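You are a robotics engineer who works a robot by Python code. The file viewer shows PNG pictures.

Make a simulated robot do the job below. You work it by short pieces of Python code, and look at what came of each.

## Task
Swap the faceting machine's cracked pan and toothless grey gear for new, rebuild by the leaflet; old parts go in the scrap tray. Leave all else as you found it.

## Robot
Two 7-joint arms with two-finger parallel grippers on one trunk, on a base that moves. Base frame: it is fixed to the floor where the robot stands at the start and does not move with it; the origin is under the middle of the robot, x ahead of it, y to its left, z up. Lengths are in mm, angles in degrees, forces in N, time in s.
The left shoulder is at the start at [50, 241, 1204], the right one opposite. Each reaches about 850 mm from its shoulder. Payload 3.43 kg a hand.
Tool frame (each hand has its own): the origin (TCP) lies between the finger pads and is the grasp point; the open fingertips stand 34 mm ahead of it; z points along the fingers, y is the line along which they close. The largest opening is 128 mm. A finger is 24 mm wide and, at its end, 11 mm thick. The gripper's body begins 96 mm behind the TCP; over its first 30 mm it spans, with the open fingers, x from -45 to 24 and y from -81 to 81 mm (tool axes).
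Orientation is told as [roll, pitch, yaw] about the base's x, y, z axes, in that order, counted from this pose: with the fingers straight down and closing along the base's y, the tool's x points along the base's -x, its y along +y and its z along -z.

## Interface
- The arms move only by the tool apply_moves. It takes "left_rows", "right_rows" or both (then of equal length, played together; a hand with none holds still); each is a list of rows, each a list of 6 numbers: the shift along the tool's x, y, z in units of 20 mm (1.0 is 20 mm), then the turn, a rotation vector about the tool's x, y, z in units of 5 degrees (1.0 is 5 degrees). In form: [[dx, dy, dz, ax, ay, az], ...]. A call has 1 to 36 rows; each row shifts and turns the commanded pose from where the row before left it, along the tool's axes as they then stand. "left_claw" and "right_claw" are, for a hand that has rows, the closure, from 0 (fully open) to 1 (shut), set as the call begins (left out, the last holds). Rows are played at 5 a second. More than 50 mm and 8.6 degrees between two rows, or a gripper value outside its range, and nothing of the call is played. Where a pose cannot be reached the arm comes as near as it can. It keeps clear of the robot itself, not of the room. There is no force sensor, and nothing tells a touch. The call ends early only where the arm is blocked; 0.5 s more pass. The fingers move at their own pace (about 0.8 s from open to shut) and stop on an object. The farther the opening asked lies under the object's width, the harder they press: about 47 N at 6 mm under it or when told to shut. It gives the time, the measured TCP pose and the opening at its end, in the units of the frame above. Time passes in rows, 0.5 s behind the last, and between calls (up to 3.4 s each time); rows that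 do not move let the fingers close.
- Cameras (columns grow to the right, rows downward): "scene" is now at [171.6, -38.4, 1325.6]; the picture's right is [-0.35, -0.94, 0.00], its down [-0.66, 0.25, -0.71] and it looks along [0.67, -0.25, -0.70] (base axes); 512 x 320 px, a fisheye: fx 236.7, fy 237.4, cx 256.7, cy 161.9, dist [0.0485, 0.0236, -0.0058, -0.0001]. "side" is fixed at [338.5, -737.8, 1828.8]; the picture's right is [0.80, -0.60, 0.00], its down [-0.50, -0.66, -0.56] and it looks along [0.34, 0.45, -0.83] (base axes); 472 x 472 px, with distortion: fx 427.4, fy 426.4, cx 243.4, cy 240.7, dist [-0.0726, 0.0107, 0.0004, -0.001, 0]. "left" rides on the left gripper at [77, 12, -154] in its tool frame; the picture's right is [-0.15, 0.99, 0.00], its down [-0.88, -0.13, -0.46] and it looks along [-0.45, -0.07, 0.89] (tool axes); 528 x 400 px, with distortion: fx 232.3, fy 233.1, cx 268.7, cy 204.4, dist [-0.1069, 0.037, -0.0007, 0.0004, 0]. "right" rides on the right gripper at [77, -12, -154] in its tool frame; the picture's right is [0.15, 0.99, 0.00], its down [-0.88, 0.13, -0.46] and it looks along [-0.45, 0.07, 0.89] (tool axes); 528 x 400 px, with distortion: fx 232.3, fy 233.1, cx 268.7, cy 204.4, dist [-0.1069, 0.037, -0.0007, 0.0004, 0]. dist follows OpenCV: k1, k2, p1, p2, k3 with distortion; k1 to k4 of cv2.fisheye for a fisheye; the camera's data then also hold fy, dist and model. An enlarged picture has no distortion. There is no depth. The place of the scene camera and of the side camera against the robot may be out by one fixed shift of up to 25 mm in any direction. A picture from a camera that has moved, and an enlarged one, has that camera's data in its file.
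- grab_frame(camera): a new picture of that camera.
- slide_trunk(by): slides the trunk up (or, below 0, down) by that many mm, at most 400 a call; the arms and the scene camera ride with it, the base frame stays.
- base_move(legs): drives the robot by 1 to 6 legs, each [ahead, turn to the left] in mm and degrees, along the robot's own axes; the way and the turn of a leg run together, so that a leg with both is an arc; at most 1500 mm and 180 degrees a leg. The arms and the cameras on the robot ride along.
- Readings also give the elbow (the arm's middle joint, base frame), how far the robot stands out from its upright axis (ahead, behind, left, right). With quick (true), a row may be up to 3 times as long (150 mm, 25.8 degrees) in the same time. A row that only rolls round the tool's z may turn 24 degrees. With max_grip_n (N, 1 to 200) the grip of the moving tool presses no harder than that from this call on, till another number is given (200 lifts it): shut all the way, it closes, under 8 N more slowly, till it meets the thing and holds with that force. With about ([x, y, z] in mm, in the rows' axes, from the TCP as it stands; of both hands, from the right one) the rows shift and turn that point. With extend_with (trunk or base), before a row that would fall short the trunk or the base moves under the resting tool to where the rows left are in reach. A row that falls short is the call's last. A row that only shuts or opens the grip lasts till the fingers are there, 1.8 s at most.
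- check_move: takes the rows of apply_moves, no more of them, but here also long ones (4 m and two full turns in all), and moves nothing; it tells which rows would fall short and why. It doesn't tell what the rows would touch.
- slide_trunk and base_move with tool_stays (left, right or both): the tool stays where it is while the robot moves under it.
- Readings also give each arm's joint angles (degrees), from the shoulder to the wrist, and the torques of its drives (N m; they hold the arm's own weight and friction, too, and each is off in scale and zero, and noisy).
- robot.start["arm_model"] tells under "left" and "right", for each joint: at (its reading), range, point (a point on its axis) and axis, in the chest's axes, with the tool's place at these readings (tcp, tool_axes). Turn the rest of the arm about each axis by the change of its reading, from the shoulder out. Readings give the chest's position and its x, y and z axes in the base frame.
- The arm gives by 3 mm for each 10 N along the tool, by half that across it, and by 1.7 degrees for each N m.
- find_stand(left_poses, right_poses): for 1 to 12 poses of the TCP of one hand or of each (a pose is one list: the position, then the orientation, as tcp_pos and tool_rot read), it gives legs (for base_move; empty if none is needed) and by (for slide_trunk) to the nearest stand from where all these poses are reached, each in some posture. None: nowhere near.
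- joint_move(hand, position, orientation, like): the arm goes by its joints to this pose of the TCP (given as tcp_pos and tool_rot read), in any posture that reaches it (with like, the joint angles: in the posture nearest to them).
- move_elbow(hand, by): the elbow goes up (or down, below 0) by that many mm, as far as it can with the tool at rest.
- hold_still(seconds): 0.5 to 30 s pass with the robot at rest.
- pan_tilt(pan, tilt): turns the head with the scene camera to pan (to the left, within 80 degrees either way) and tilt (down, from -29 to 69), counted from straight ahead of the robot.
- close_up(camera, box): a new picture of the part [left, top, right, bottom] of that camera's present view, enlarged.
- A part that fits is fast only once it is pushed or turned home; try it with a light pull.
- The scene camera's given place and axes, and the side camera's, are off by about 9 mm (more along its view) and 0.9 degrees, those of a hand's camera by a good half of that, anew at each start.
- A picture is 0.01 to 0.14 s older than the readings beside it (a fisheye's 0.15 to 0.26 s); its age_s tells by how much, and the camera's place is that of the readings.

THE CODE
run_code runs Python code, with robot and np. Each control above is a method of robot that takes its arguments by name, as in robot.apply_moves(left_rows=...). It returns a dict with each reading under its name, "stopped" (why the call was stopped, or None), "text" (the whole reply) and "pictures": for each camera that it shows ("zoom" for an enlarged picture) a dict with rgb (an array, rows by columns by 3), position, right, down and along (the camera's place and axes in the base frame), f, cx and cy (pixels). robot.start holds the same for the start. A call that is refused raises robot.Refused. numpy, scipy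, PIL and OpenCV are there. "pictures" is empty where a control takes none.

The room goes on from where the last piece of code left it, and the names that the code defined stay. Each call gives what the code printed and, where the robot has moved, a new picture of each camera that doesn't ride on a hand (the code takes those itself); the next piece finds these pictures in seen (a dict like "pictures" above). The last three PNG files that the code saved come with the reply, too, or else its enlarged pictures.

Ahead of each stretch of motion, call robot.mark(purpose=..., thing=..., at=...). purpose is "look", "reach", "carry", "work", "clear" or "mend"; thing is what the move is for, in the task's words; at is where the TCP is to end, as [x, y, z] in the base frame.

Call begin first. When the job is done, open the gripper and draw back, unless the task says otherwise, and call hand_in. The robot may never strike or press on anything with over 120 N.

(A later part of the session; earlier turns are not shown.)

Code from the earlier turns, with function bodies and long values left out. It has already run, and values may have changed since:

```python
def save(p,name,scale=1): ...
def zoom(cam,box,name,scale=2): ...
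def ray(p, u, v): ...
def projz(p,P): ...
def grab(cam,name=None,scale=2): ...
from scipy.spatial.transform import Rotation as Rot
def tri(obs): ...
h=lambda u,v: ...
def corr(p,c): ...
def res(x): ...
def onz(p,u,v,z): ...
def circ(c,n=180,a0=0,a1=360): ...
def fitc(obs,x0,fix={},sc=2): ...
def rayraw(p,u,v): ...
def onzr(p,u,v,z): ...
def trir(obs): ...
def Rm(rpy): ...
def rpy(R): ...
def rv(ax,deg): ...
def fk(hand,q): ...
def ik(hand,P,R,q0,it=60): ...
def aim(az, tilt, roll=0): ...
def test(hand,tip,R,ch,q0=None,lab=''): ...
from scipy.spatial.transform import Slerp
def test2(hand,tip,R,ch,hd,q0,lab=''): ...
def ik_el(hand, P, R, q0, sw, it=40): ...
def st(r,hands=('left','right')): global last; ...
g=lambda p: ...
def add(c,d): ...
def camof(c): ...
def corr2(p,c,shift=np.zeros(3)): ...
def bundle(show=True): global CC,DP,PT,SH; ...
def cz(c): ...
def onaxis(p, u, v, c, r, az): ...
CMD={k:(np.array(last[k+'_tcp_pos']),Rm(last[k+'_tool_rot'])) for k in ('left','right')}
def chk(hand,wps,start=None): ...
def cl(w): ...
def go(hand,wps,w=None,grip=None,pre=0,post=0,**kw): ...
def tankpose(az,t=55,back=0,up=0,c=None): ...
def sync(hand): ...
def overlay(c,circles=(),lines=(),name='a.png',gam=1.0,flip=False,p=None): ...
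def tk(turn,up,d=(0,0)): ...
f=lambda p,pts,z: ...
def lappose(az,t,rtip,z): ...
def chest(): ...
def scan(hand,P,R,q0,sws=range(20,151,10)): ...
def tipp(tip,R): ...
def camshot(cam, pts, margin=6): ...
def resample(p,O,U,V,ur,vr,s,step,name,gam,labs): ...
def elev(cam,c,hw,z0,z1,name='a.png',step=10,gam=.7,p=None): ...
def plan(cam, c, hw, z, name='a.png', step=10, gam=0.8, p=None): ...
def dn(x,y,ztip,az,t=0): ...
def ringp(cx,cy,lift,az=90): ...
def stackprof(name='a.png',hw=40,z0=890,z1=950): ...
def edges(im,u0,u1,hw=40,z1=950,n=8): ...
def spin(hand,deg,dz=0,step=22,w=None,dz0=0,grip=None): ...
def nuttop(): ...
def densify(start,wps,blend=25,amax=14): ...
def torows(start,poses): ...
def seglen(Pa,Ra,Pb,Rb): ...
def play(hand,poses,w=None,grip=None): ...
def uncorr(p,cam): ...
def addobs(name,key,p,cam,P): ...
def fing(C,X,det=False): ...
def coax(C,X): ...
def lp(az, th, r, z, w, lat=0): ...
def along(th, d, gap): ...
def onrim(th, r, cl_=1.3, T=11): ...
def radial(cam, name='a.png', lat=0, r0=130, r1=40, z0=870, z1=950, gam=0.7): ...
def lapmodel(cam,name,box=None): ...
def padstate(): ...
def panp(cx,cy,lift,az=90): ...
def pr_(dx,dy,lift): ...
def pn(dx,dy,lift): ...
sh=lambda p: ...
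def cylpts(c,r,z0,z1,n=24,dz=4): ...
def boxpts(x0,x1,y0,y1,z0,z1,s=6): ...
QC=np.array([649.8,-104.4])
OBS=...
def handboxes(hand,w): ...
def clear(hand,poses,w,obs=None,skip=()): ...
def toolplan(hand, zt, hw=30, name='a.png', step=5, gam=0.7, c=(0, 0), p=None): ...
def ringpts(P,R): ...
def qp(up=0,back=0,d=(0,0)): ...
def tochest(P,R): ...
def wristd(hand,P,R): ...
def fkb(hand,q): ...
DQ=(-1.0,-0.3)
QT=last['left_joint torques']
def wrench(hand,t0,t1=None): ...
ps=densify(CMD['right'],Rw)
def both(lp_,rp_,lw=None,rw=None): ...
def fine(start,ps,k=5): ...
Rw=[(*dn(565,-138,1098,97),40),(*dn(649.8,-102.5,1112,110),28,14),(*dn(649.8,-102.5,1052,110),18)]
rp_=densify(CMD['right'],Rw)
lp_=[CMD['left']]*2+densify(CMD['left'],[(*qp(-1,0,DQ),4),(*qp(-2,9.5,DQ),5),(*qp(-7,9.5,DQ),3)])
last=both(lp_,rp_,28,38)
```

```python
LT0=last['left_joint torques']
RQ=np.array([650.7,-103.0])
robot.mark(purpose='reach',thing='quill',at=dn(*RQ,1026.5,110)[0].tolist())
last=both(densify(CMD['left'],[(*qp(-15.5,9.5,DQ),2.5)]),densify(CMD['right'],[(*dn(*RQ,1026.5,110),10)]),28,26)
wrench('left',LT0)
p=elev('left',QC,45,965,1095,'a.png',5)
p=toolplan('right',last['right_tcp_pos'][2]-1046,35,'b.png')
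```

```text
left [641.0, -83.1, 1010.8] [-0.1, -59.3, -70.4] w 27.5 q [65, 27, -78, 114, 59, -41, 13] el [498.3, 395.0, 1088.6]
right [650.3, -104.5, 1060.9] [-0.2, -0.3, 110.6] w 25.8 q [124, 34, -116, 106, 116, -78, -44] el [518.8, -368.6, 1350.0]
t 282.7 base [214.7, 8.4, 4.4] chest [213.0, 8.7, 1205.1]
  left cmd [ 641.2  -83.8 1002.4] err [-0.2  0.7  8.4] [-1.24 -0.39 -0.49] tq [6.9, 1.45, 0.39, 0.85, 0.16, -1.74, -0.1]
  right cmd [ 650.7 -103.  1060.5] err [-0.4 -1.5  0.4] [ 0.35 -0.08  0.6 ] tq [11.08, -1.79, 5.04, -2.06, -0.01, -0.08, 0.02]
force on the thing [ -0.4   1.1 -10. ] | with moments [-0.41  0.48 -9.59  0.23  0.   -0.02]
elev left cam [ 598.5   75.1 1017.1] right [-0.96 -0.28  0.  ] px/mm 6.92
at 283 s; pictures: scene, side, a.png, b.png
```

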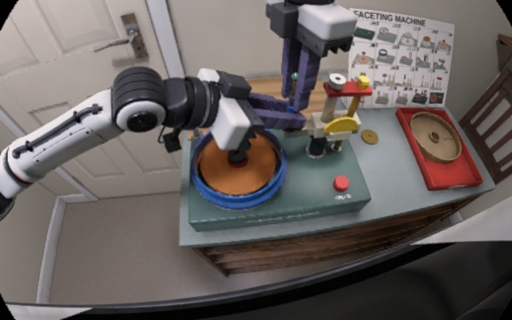

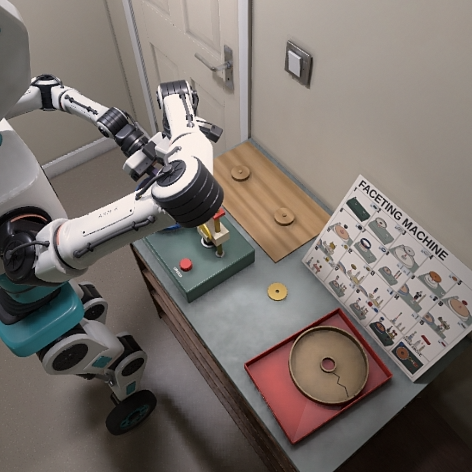

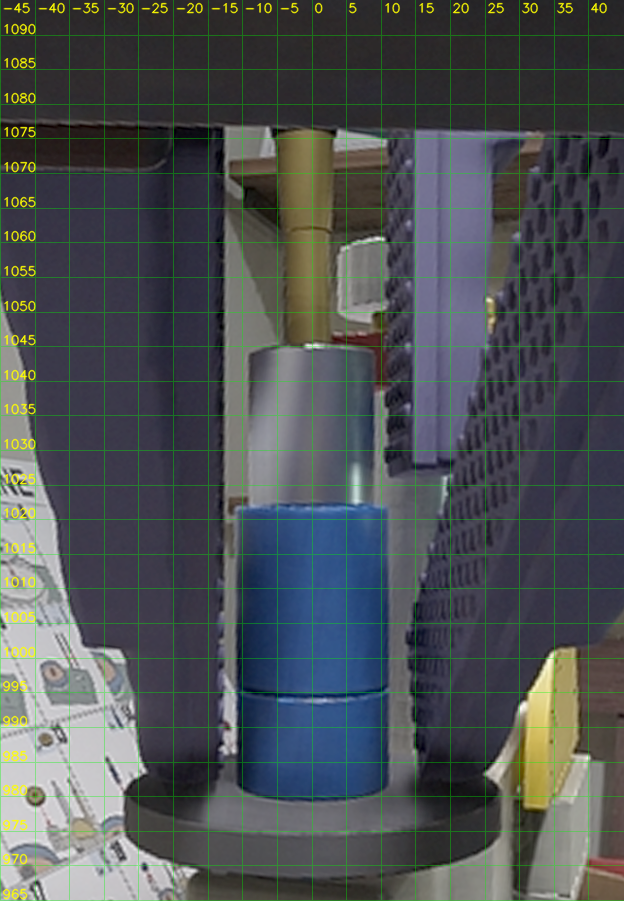

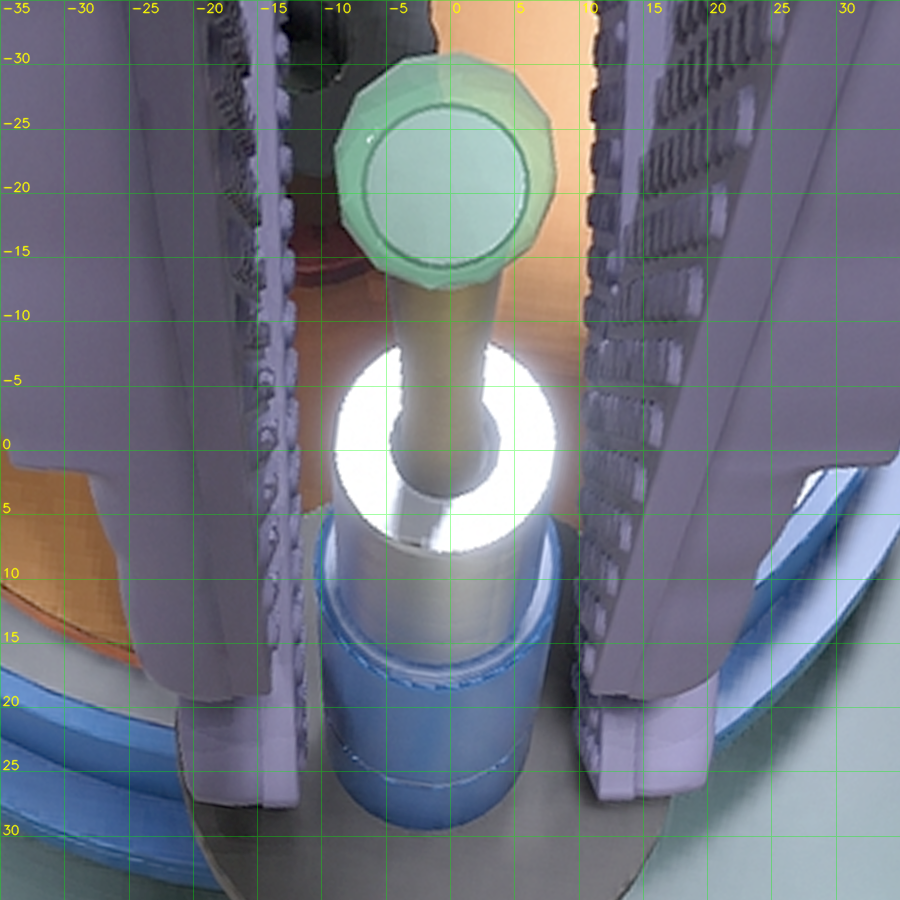

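```python
RQ=np.array([650.4,-103.1])
robot.mark(purpose='reach',thing='quill',at=dn(*RQ,1026.5,110)[0].tolist())
last=both(densify(CMD['left'],[(*qp(-20.5,9.5,DQ),2.5)])+[qp(-20.5,9.5,DQ)],[dn(*RQ,1026.5,110)],None,5)
RT0=last['right_joint torques'];RG=np.array(last['right_tcp_pos'])
robot.mark(purpose='work',thing='quill',at=dn(*RQ,1036.5,110)[0].tolist())
last=go('right',[(*dn(*RQ,1036.5,110),1.8)])
wrench('right',RT0);wrench('left',LT0);print(last['left_tcp_pos'])
p=elev('left',QC,45,965,1095,'a.png',5)
```

```text
left [640.7, -83.5, 1010.4] [0.2, -60.0, -70.5] w 27.4 q [65, 27, -78, 114, 58, -40, 12] el [497.4, 395.7, 1088.4]
right [649.0, -104.3, 1062.6] [-0.2, -0.3, 110.6] w 16.4 q [124, 34, -116, 106, 116, -78, -44] el [518.9, -371.5, 1346.6]
t 283.4 base [214.7, 8.4, 4.4] chest [212.2, 9.5, 1205.8]
  left cmd [641.2 -83.8 997.4] err [-0.5  0.3 13. ] [-1.85 -0.77 -0.33] tq [3.85, 2.72, -2.99, -0.44, 0.27, -3.26, -0.18]
  right cmd [ 650.4 -103.1 1060.5] err [-1.4 -1.2  2.1] [ 0.35 -0.08  0.6 ] tq [10.96, -1.71, 5.0, -2.25, -0.14, 0.06, -0.01]
right [650.8, -106.9, 1063.4] [0.0, -0.2, 110.6] w 16.3 q [124, 35, -115, 106, 116, -79, -44] el [516.0, -371.0, 1346.9]
t 284.8 base [214.7, 8.4, 4.4] chest [213.8, 8.4, 1205.9]
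  cmd [ 650.4 -103.1 1070.5] err [ 0.4 -3.8 -7.1] [0.19 0.07 0.6 ] tq [20.6, -0.76, 12.26, -5.26, -0.04, 0.35, 0.08]
force on the thing [ 0.   1.2 25. ] | with moments [-1.35  1.14 24.85  0.01 -0.37 -0.09]
force on the thing [ -0.3   1.9 -19.1] | with moments [  0.24   0.48 -18.13   0.47   0.13  -0.07]
[641.9, -85.2, 1010.9]
elev left cam [ 600.3   73.4 1015.3] right [-0.96 -0.27  0.  ] px/mm 6.92
at 285 s; pictures: scene, side, a.png
```

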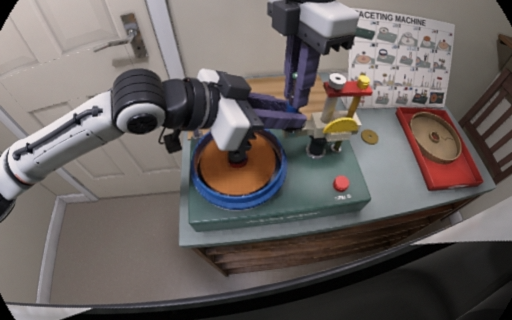

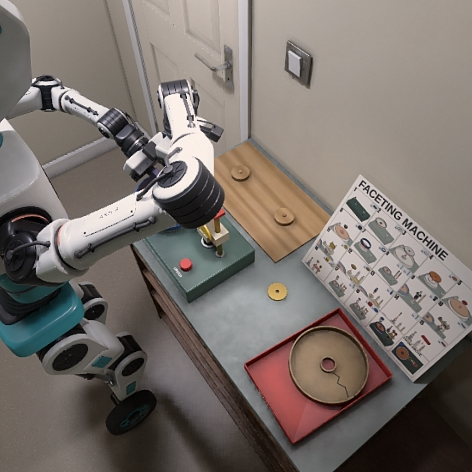

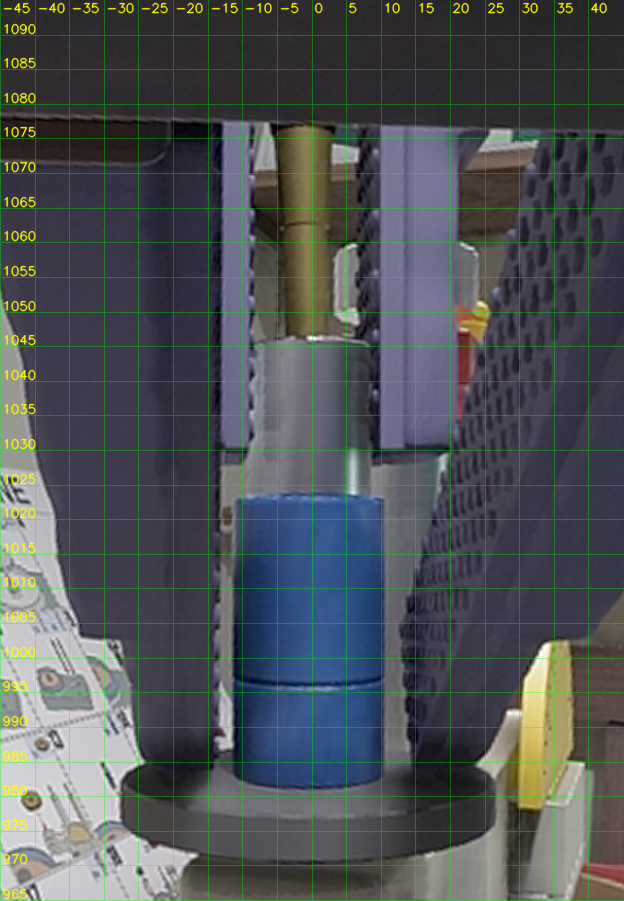

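```python
robot.mark(purpose='work',thing='quill',at=dn(*RQ,1029,110)[0].tolist())
last=go('right',[(*dn(*RQ,1029,110),4)])
wrench('right',RT0)
p=toolplan('right',last['right_tcp_pos'][2]-1046,35,'a.png')
last=spin('right',25,0,step=10)
wrench('right',RT0)
p=toolplan('right',last['right_tcp_pos'][2]-1046,35,'b.png')
p=elev('left',QC,45,965,1095,'c.png',5)
```

```text
right [651.0, -103.6, 1062.5] [0.0, 0.3, 110.4] w 16.3 q [124, 34, -115, 106, 116, -79, -43] el [517.2, -371.7, 1348.2]
t 285.6 base [214.7, 8.4, 4.4] chest [213.3, 7.8, 1206.8]
  cmd [ 650.4 -103.1 1063. ] err [ 0.6 -0.5 -0.5] [-0.28 -0.1   0.4 ] tq [15.3, -1.61, 9.1, -4.03, -0.46, 0.97, -0.05]
force on the thing [ 2.5  3.2 10.6] | with moments [ 1.04  2.76 10.46  0.09 -0.39  0.04]
right [650.0, -103.4, 1063.1] [0.2, 0.4, 135.2] w 16.3 q [122, 35, -113, 106, 114, -81, -67] el [523.1, -369.3, 1341.2]
t 286.7 base [214.7, 8.4, 4.4] chest [213.4, 8.2, 1206.7]
  cmd z 1063.0 err [-0.4 -0.3  0.1] tq [14.83, -0.67, 8.31, -2.33, 0.05, 0.28, 0.06]
force on the thing [-0.8  1.1 10.1] | with moments [-5.85 -2.57  9.46  0.9  -1.29 -0.06]
elev left cam [ 597.5   73.8 1014. ] right [-0.96 -0.29  0.  ] px/mm 6.92
at 287 s; pictures: scene, side, a.png, b.png, c.png
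```

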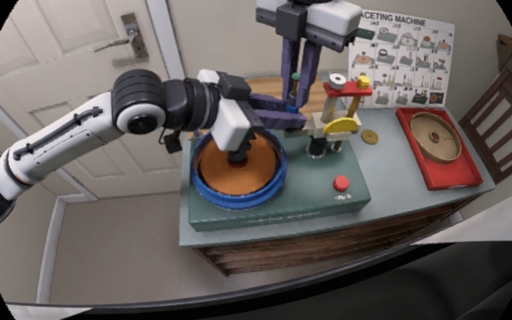

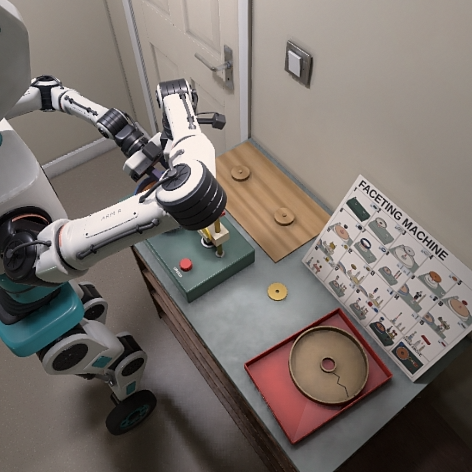

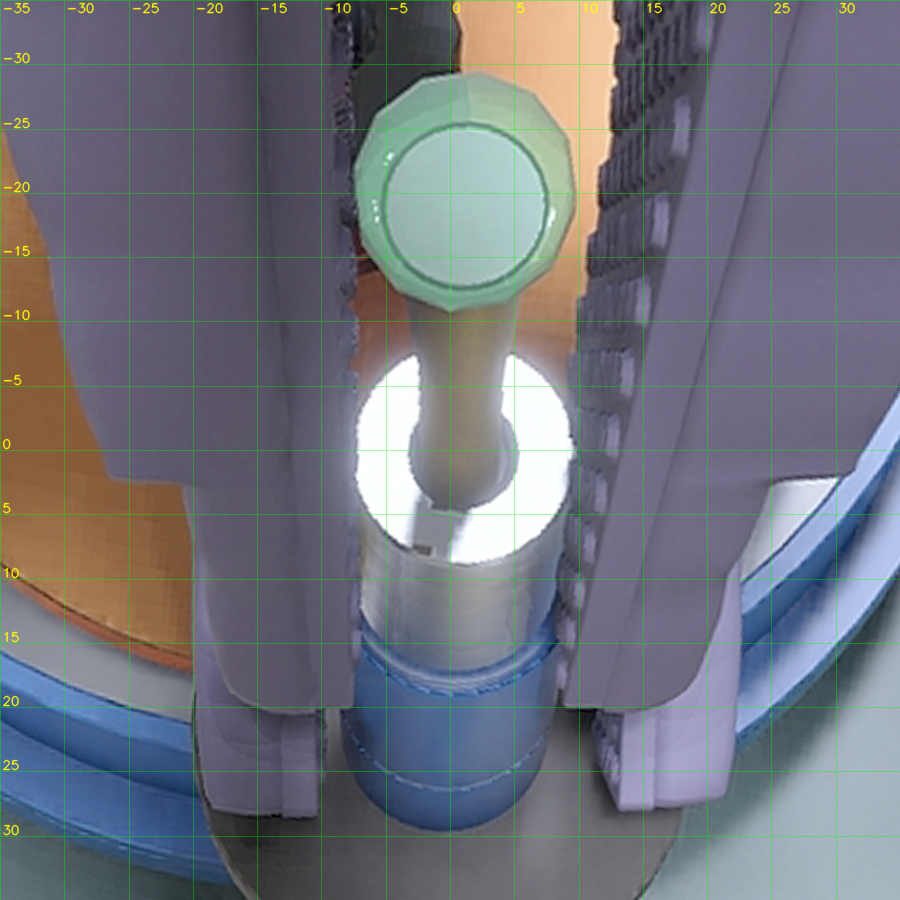

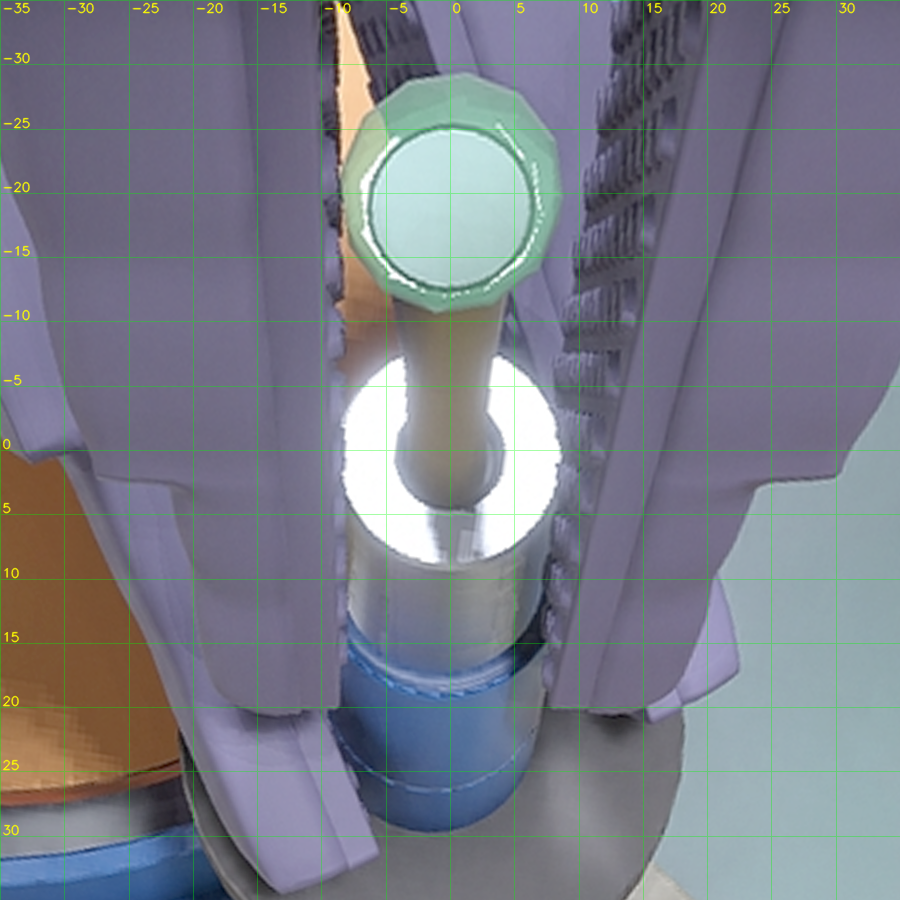

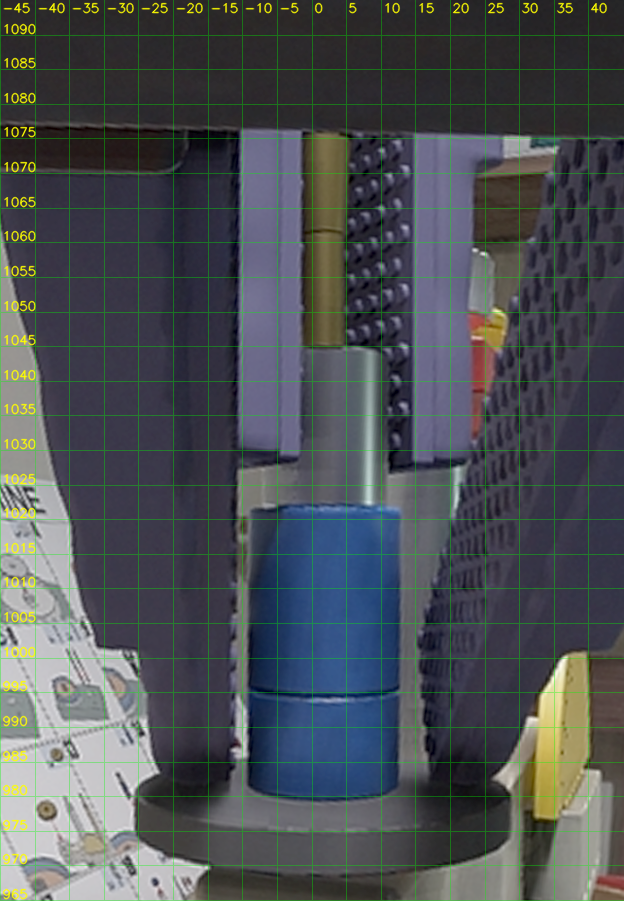

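```python
def qgap(name):
    p=elev('left',QC,32,966,1002,name,2,gam=.6)
    return p
p=qgap('a.png')
robot.mark(purpose='work',thing='quill',at=CMD['right'][0].tolist())
last=spin('right',95,0.3,step=16)
wrench('right',RT0)
p=qgap('b.png')
```

```text
elev left cam [ 597.5   73.8 1014. ] right [-0.96 -0.29  0.  ] px/mm 17.19
right [648.8, -101.8, 1064.2] [0.0, 0.0, -129.5] w 16.3 q [114, 37, -102, 106, 109, -87, -160] el [535.2, -377.1, 1306.3]
t 288.5 base [214.7, 8.4, 4.4] chest [212.7, 8.5, 1206.9]
  cmd z 1063.3 err [-1.6  1.3  0.9] tq [13.75, 0.7, 6.69, -1.71, -0.44, -0.81, -0.02]
force on the thing [-0.5 -4.   7.7] | with moments [-7.02 -8.83  6.53  1.19 -1.65  0.01]
elev left cam [ 598.8   74.4 1014.3] right [-0.96 -0.28  0.  ] px/mm 17.19
at 288 s; pictures: scene, side, a.png, b.png
```

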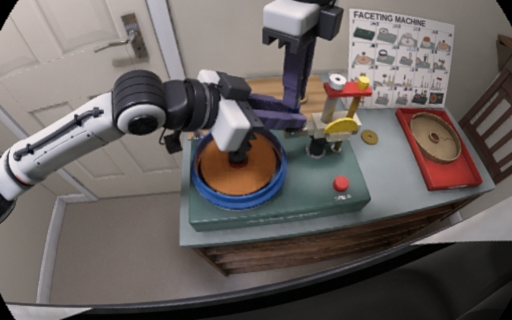

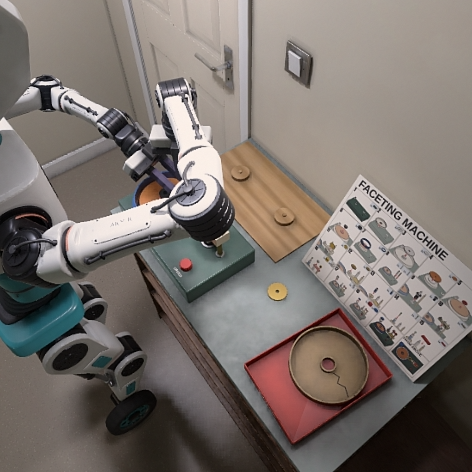

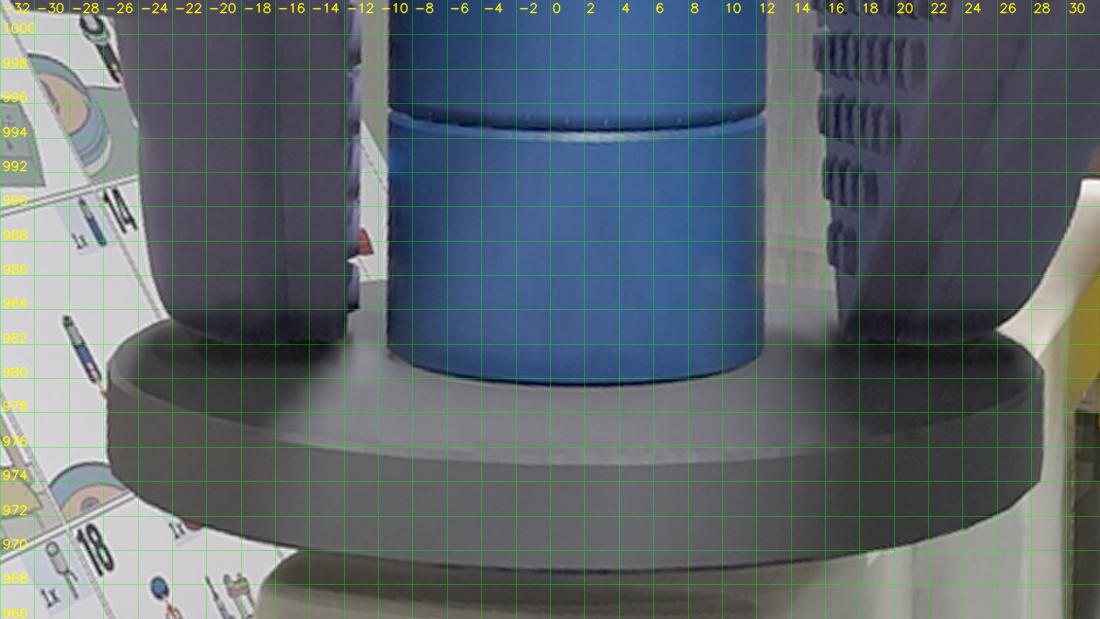

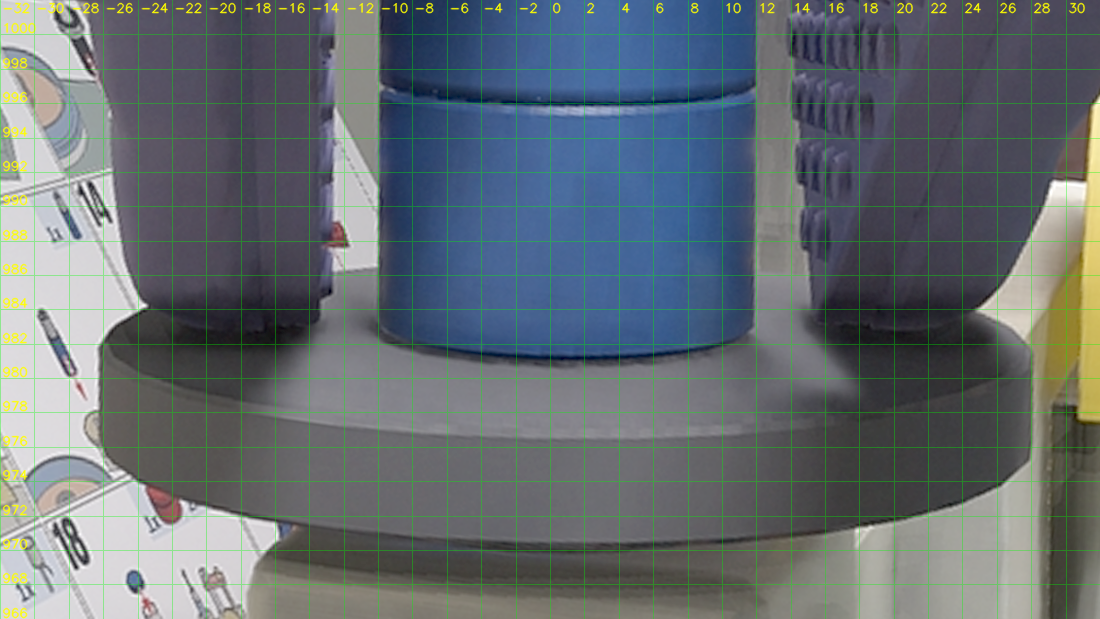

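```python
robot.mark(purpose='clear',thing='toothless grey gear',at=qp(1,35,DQ)[0].tolist())
P,R=CMD['right']
last=both(densify(CMD['left'],[(*qp(-4,9.5,DQ),8,3),(*qp(1,35,DQ),12)]),[(np.array([650.2,-103.3,1061.3]),R)],None,None)
p=qgap('a.png')
P,R=CMD['right'];chk('right',[(P,R@rv([0,0,1],40*k)) for k in range(1,9)])
```

```text
left [633.9, -58.2, 1019.3] [0.0, -58.1, -70.1] w 27.5 q [66, 31, -77, 118, 62, -42, 12] el [486.9, 415.6, 1100.6]
right [650.6, -102.9, 1063.8] [-0.1, 0.3, -129.3] w 16.3 q [114, 37, -102, 106, 108, -87, -160] el [533.8, -382.6, 1302.6]
t 289.8 base [214.7, 8.4, 4.4] chest [214.3, 9.8, 1207.6]
  left cmd [ 632.5  -59.9 1018.9] err [1.4 1.7 0.4] [-0.09 -0.03 -0.1 ] tq [11.66, -0.57, 6.19, 2.54, -0.08, 1.08, -0.06]
  right cmd [ 650.2 -103.3 1061.3] err [0.4 0.4 2.5] [ 0.29 -0.11  0.7 ] tq [11.68, -0.94, 4.75, -1.41, -0.67, -0.62, 0.1]
elev left cam [ 589.   100.1 1029.5] right [-0.96 -0.29  0.  ] px/mm 17.19
every row is in reach
at 290 s; pictures: scene, side, a.png
```

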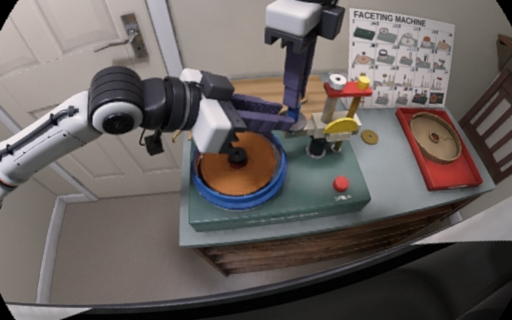

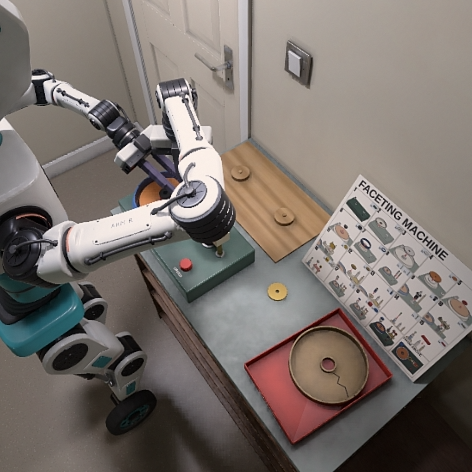

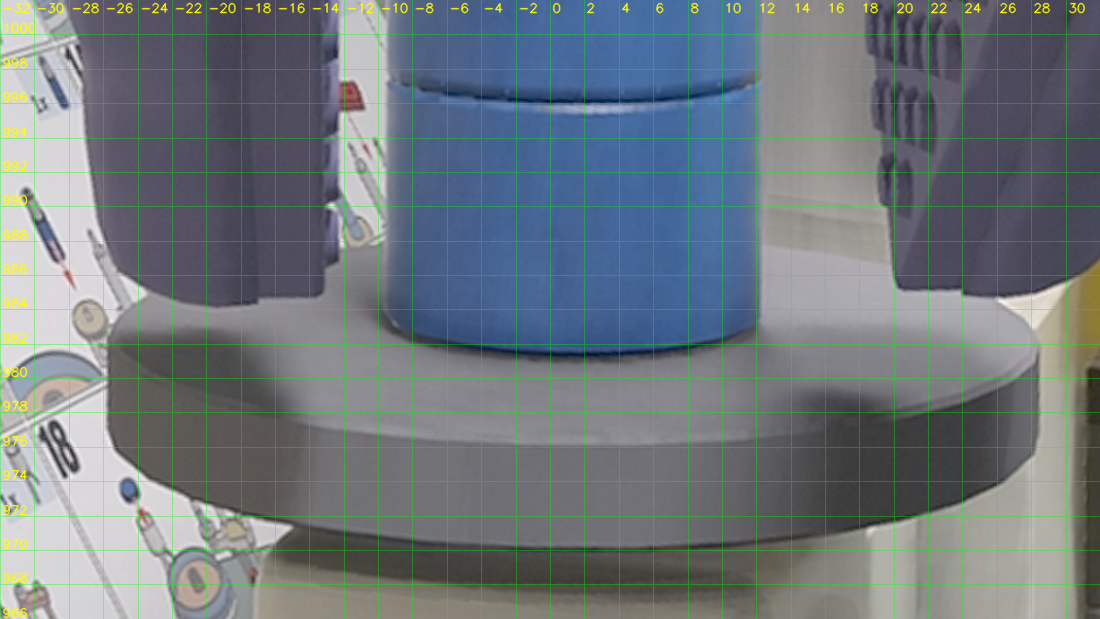

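```python
robot.mark(purpose='work',thing='quill',at=(CMD['right'][0]+[0,0,1.1]).tolist())
last=spin('right',-320,0,w=28)
RT1=last['right_joint torques']
p=toolplan('right',last['right_tcp_pos'][2]-1046,35,'b.png')
last=spin('right',320,1.2,w=5)
p=qgap('a.png')
```

```text
right [650.5, -103.8, 1062.1] [0.3, -0.3, -89.8] w 28.5 q [134, 29, -128, 106, 124, -70, 152] el [505.0, -348.4, 1391.5]
t 294.3 base [214.7, 8.4, 4.4] chest [214.3, 9.4, 1207.4]
  cmd z 1061.3 err [ 0.3 -0.5  0.8] tq [10.5, -1.29, 4.44, -2.07, -0.13, 0.1, 0.0]
right [650.8, -104.5, 1064.6] [0.2, -0.1, -129.9] w 16.7 q [106, 38, -93, 106, 104, -93, -158] el [540.5, -384.6, 1278.7]
t 298.5 base [214.7, 8.4, 4.4] chest [214.5, 9.2, 1205.5]
  cmd z 1062.5 err [ 0.6 -1.2  2.1] tq [12.05, -1.61, 6.39, -1.25, -0.33, 0.42, 0.03]
elev left cam [ 589.2  100.3 1028.6] right [-0.96 -0.29  0.  ] px/mm 17.19
at 298 s; pictures: scene, side, b.png, a.png
```

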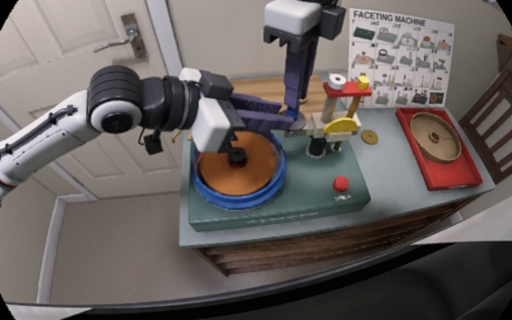

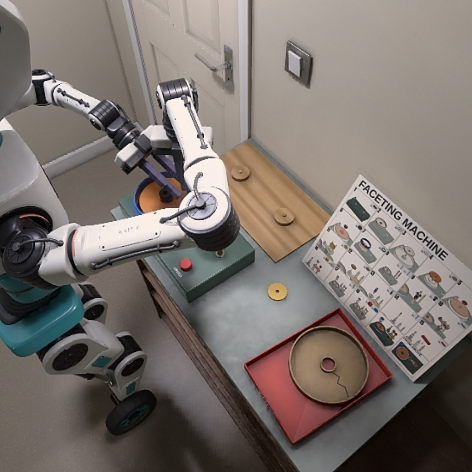

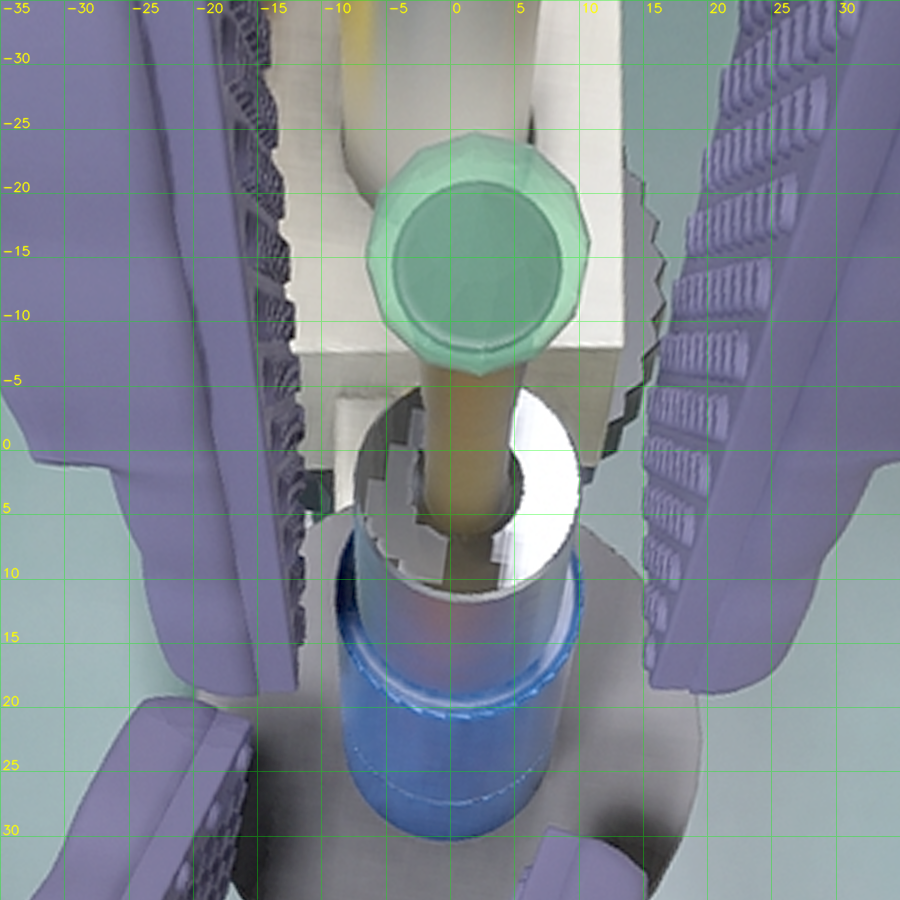

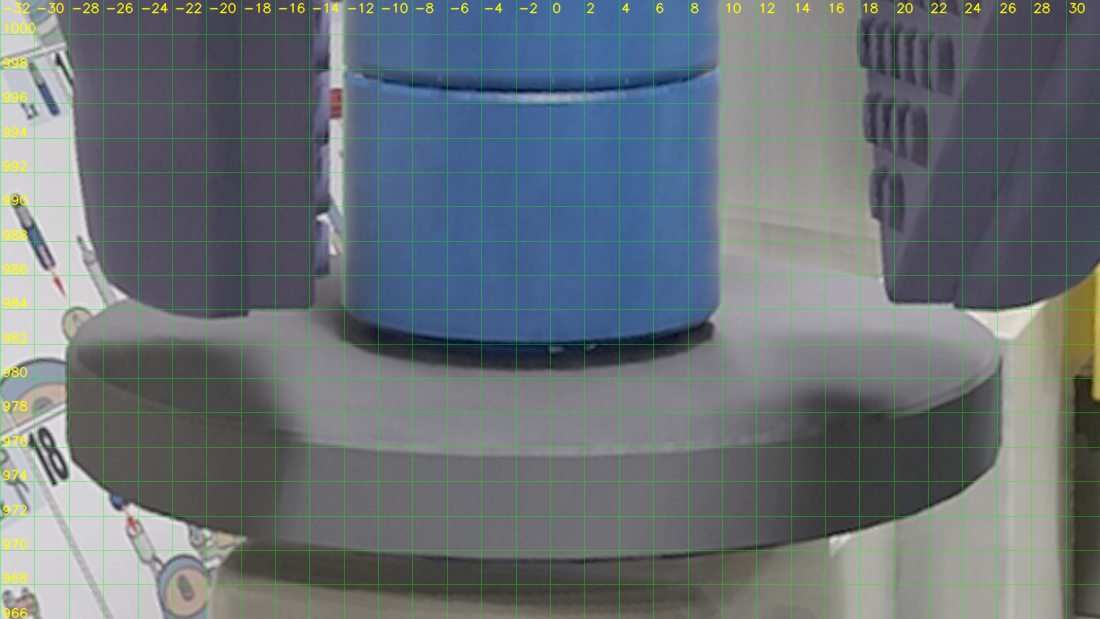

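```python
def spin2(hand,deg,dz=0,w=None,d=(0,0,0),step=22):
    P,R=CMD[hand];P1=P+np.array(d,float);n=int(np.ceil(abs(deg)/step))+1;ww=np.r_[0.5,np.ones(n-2),0.5];s=np.cumsum(ww)/ww.sum()
    poses=[(P1,R)]+[(P1+[0,0,dz*k],R@rv([0,0,1],-deg*k)) for k in s]
    rows=torows(CMD[hand],poses)
    for row in rows[1:]: row[0]=row[1]=row[3]=row[4]=0.0
    rows[0][3:]=[0.0]*3
    if not np.any(d): rows[0]=[0.0]*6
    a={hand+'_rows':rows}
    if w is not None: a[hand+'_claw']=cl(w)
    r=robot.apply_moves(**a);CMD[hand]=poses[-1];st(r,(hand,));print('  cmd',CMD[hand][0].round(1),'err',(np.array(r[hand+'_tcp_pos'])-CMD[hand][0]).round(1),'tq',r[hand+'_joint torques'],r['stopped']);return r
robot.mark(purpose='work',thing='quill',at=(CMD['right'][0]+[0,1.2,1.2]).tolist())
last=spin2('right',-325,0,w=28,d=(0,1.2,0))
p=toolplan('right',last['right_tcp_pos'][2]-1047.2,35,'b.png')
last=spin2('right',325,1.2,w=5)
p=qgap('a.png')
```

```text
right [650.6, -101.6, 1063.8] [-0.1, 0.3, -94.5] w 28.5 q [134, 29, -128, 106, 125, -70, 156] el [504.5, -348.4, 1392.4]
t 302.9 base [214.7, 8.4, 4.4] chest [213.3, 9.1, 1205.5]
  cmd [ 650.2 -102.1 1062.5] err [0.4 0.5 1.3] tq [11.63, -0.63, 4.83, -2.36, -0.13, 0.08, 0.04] None
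right [649.7, -103.9, 1065.8] [0.1, 0.2, -129.4] w 16.7 q [106, 38, -92, 106, 104, -94, -158] el [540.9, -382.0, 1275.4]
t 307.2 base [214.7, 8.4, 4.4] chest [213.2, 9.4, 1208.5]
  cmd [ 650.2 -102.1 1063.7] err [-0.5 -1.8  2.1] tq [11.97, -1.21, 5.82, -0.65, -0.14, 0.26, 0.03] None
elev left cam [ 589.1  100.3 1028.6] right [-0.96 -0.29  0.  ] px/mm 17.19
at 307 s; pictures: scene, side, b.png, a.png
```

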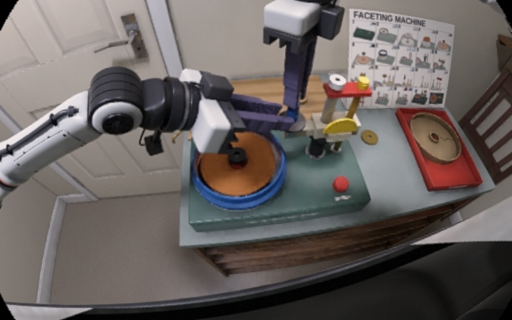

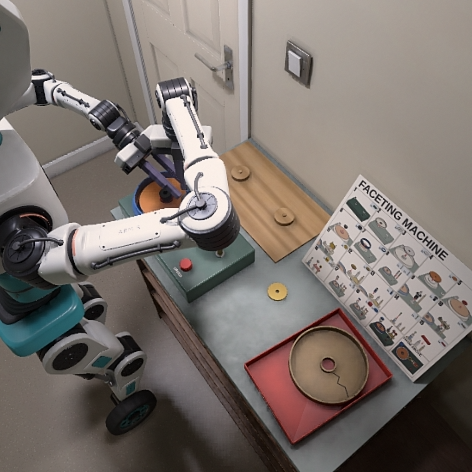

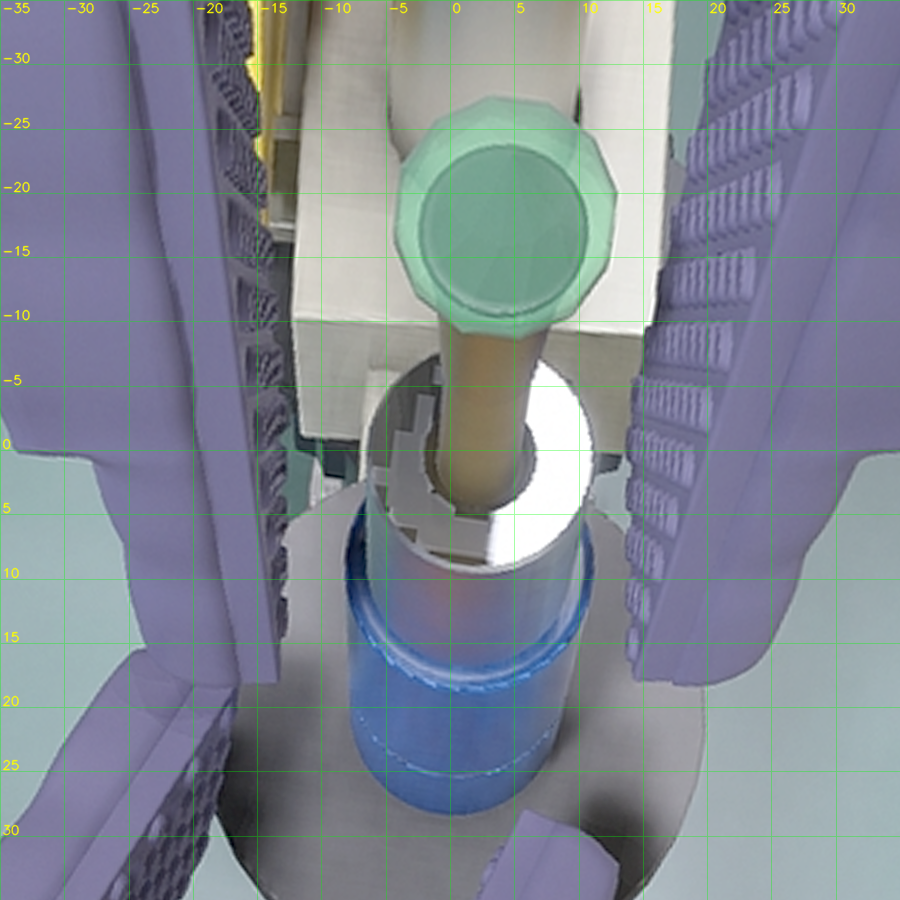

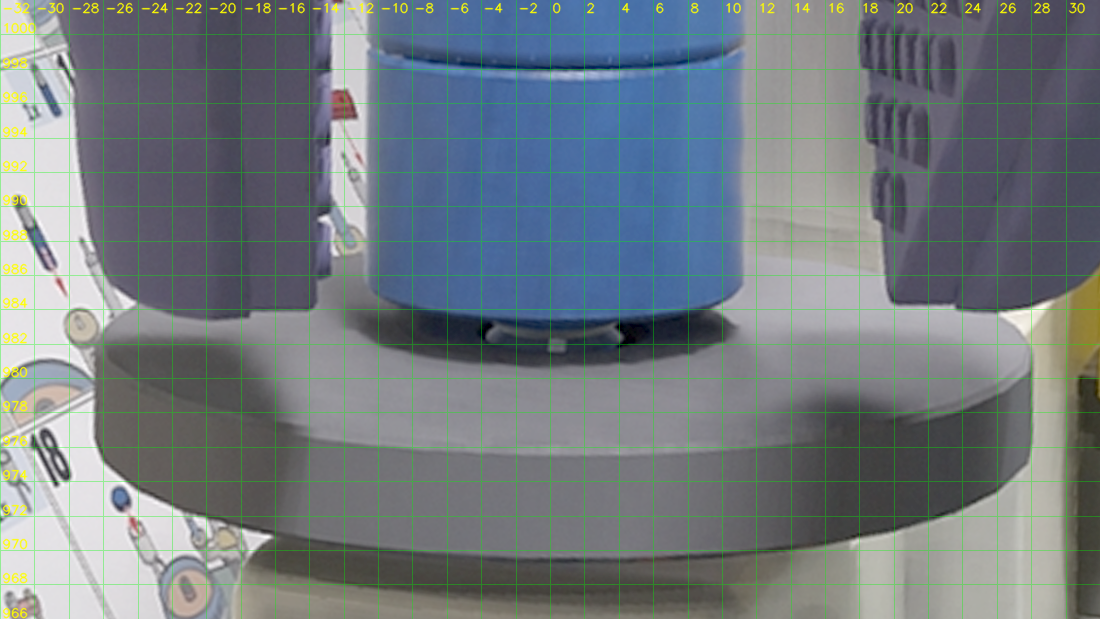

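```python
robot.mark(purpose='work',thing='quill',at=(CMD['right'][0]+[0,0,3]).tolist())
last=spin2('right',-325,0,w=28)
RT1=last['right_joint torques']
last=spin2('right',332,3.6,w=5)
p=qgap('a.png')
```

```text
right [649.9, -102.9, 1065.2] [0.1, -0.1, -94.7] w 27.7 q [134, 29, -128, 106, 124, -70, 157] el [497.5, -348.3, 1390.5]
t 311.2 base [214.7, 8.4, 4.4] chest [213.8, 8.6, 1205.8]
  cmd [ 650.2 -102.1 1063.7] err [-0.3 -0.8  1.5] tq [11.49, -0.95, 4.35, -2.07, -0.02, 0.11, 0.09] None
right [650.4, -104.8, 1067.4] [-0.1, 0.3, -122.6] w 16.7 q [106, 38, -92, 106, 104, -94, -165] el [543.1, -384.5, 1276.9]
t 315.4 base [214.7, 8.4, 4.4] chest [214.5, 8.0, 1206.7]
  cmd [ 650.2 -102.1 1067.3] err [ 0.2 -2.7  0.1] tq [13.31, -1.34, 6.73, -1.27, 0.01, -0.04, 0.09] None
elev left cam [ 589.2  100.2 1028.7] right [-0.96 -0.29  0.  ] px/mm 17.19
at 315 s; pictures: scene, side, a.png
```

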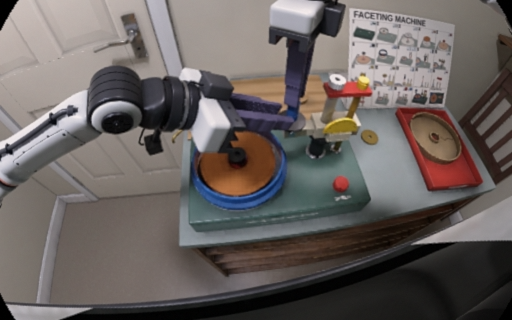

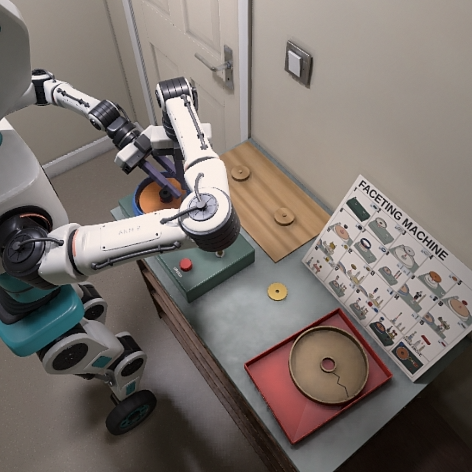

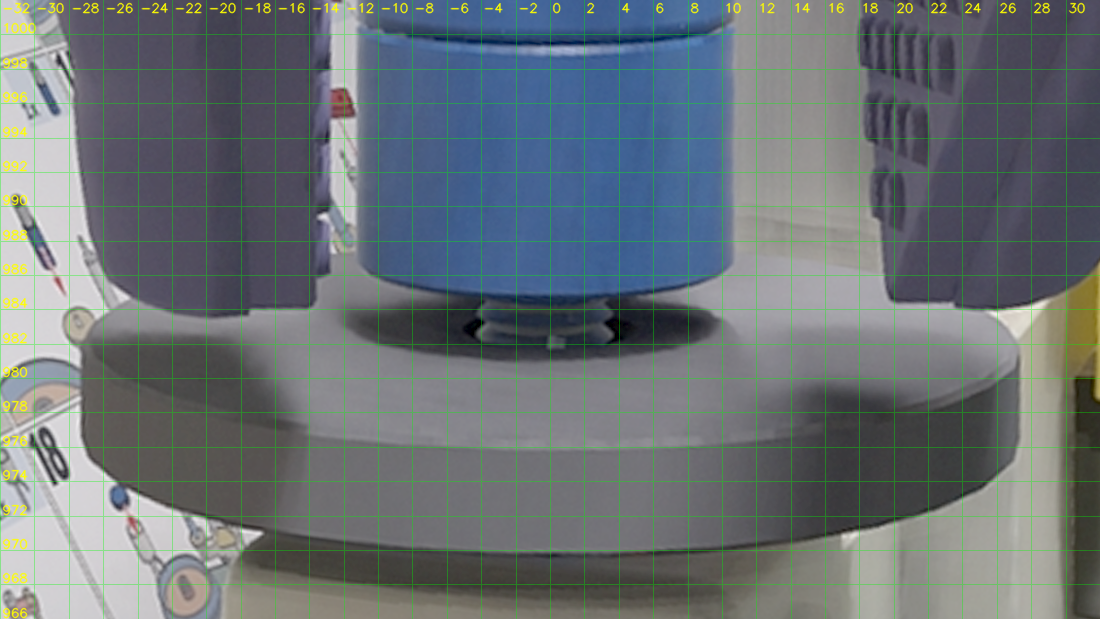

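```python
P,R=CMD['right']
robot.mark(purpose='work',thing='quill',at=(P+[0,0,3]).tolist())
last=go('right',[(P+[0,0.3,3],R,2)])
p=qgap('a.png')
```

```text
right [650.6, -103.8, 1067.3] [-0.1, 0.5, -122.8] w 16.7 q [106, 38, -92, 106, 104, -94, -165] el [542.0, -385.1, 1278.9]
t 316.1 base [214.7, 8.4, 4.4] chest [214.9, 7.5, 1206.5]
  cmd [ 650.2 -101.8 1070.3] err [ 0.4 -2.  -3. ] [ 0.47 -0.19  0.2 ] tq [15.09, -1.45, 8.4, -1.49, 0.12, 0.5, 0.07]
elev left cam [ 589.4   99.9 1028.5] right [-0.96 -0.29  0.  ] px/mm 17.19
at 316 s; pictures: scene, side, a.png
```

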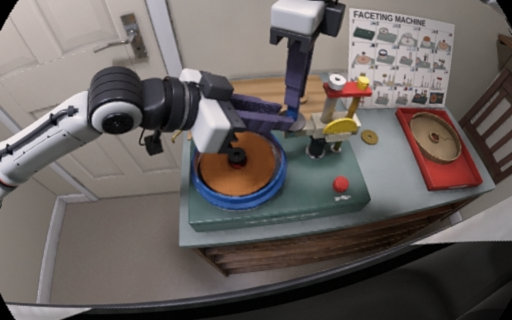

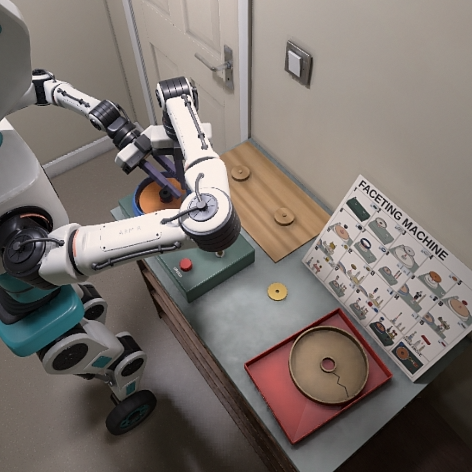

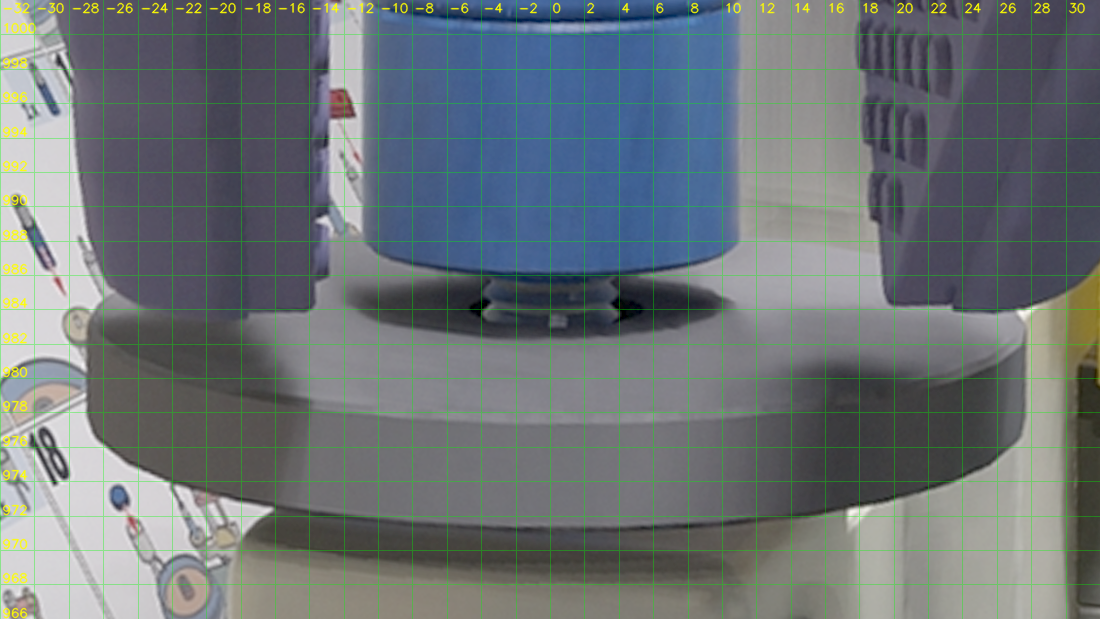

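```python
P,R=CMD['right']
robot.mark(purpose='work',thing='quill',at=(P+[0,0,-1]).tolist())
last=go('right',[(P+[0,0,-5],R,5)])
last=spin2('right',-330,0,w=28)
last=spin2('right',325,4.5,w=5)
p=qgap('a.png')
```

```text
right [649.3, -103.7, 1067.5] [0.1, 0.2, -122.7] w 16.7 q [106, 38, -92, 106, 104, -94, -164] el [541.7, -382.8, 1276.2]
t 317.0 base [214.7, 8.4, 4.4] chest [214.4, 8.0, 1206.7]
  cmd [ 650.2 -101.8 1065.3] err [-0.9 -1.9  2.2] [ 0.11 -0.19  0.3 ] tq [10.96, -1.13, 5.27, -0.15, 0.33, 0.21, 0.08]
right [649.0, -103.1, 1064.6] [0.1, -0.2, -92.9] w 27.6 q [134, 29, -127, 106, 124, -71, 156] el [504.2, -348.0, 1386.5]
t 321.3 base [214.7, 8.4, 4.4] chest [213.9, 8.3, 1205.6]
  cmd [ 650.2 -101.8 1065.3] err [-1.2 -1.3 -0.7] tq [11.42, -0.67, 4.79, -2.31, 0.0, -0.05, 0.05] None
right [649.7, -103.9, 1068.4] [0.1, 0.3, -127.6] w 16.5 q [106, 38, -91, 106, 104, -95, -160] el [544.4, -385.5, 1277.4]
t 325.8 base [214.7, 8.4, 4.4] chest [213.5, 9.3, 1205.3]
  cmd [ 650.2 -101.8 1069.8] err [-0.5 -2.1 -1.4] tq [14.28, -1.3, 7.55, -1.44, -0.04, 0.32, 0.03] None
elev left cam [ 589.4  100.  1028.4] right [-0.96 -0.29  0.  ] px/mm 17.19
at 326 s; pictures: scene, side, a.png
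```

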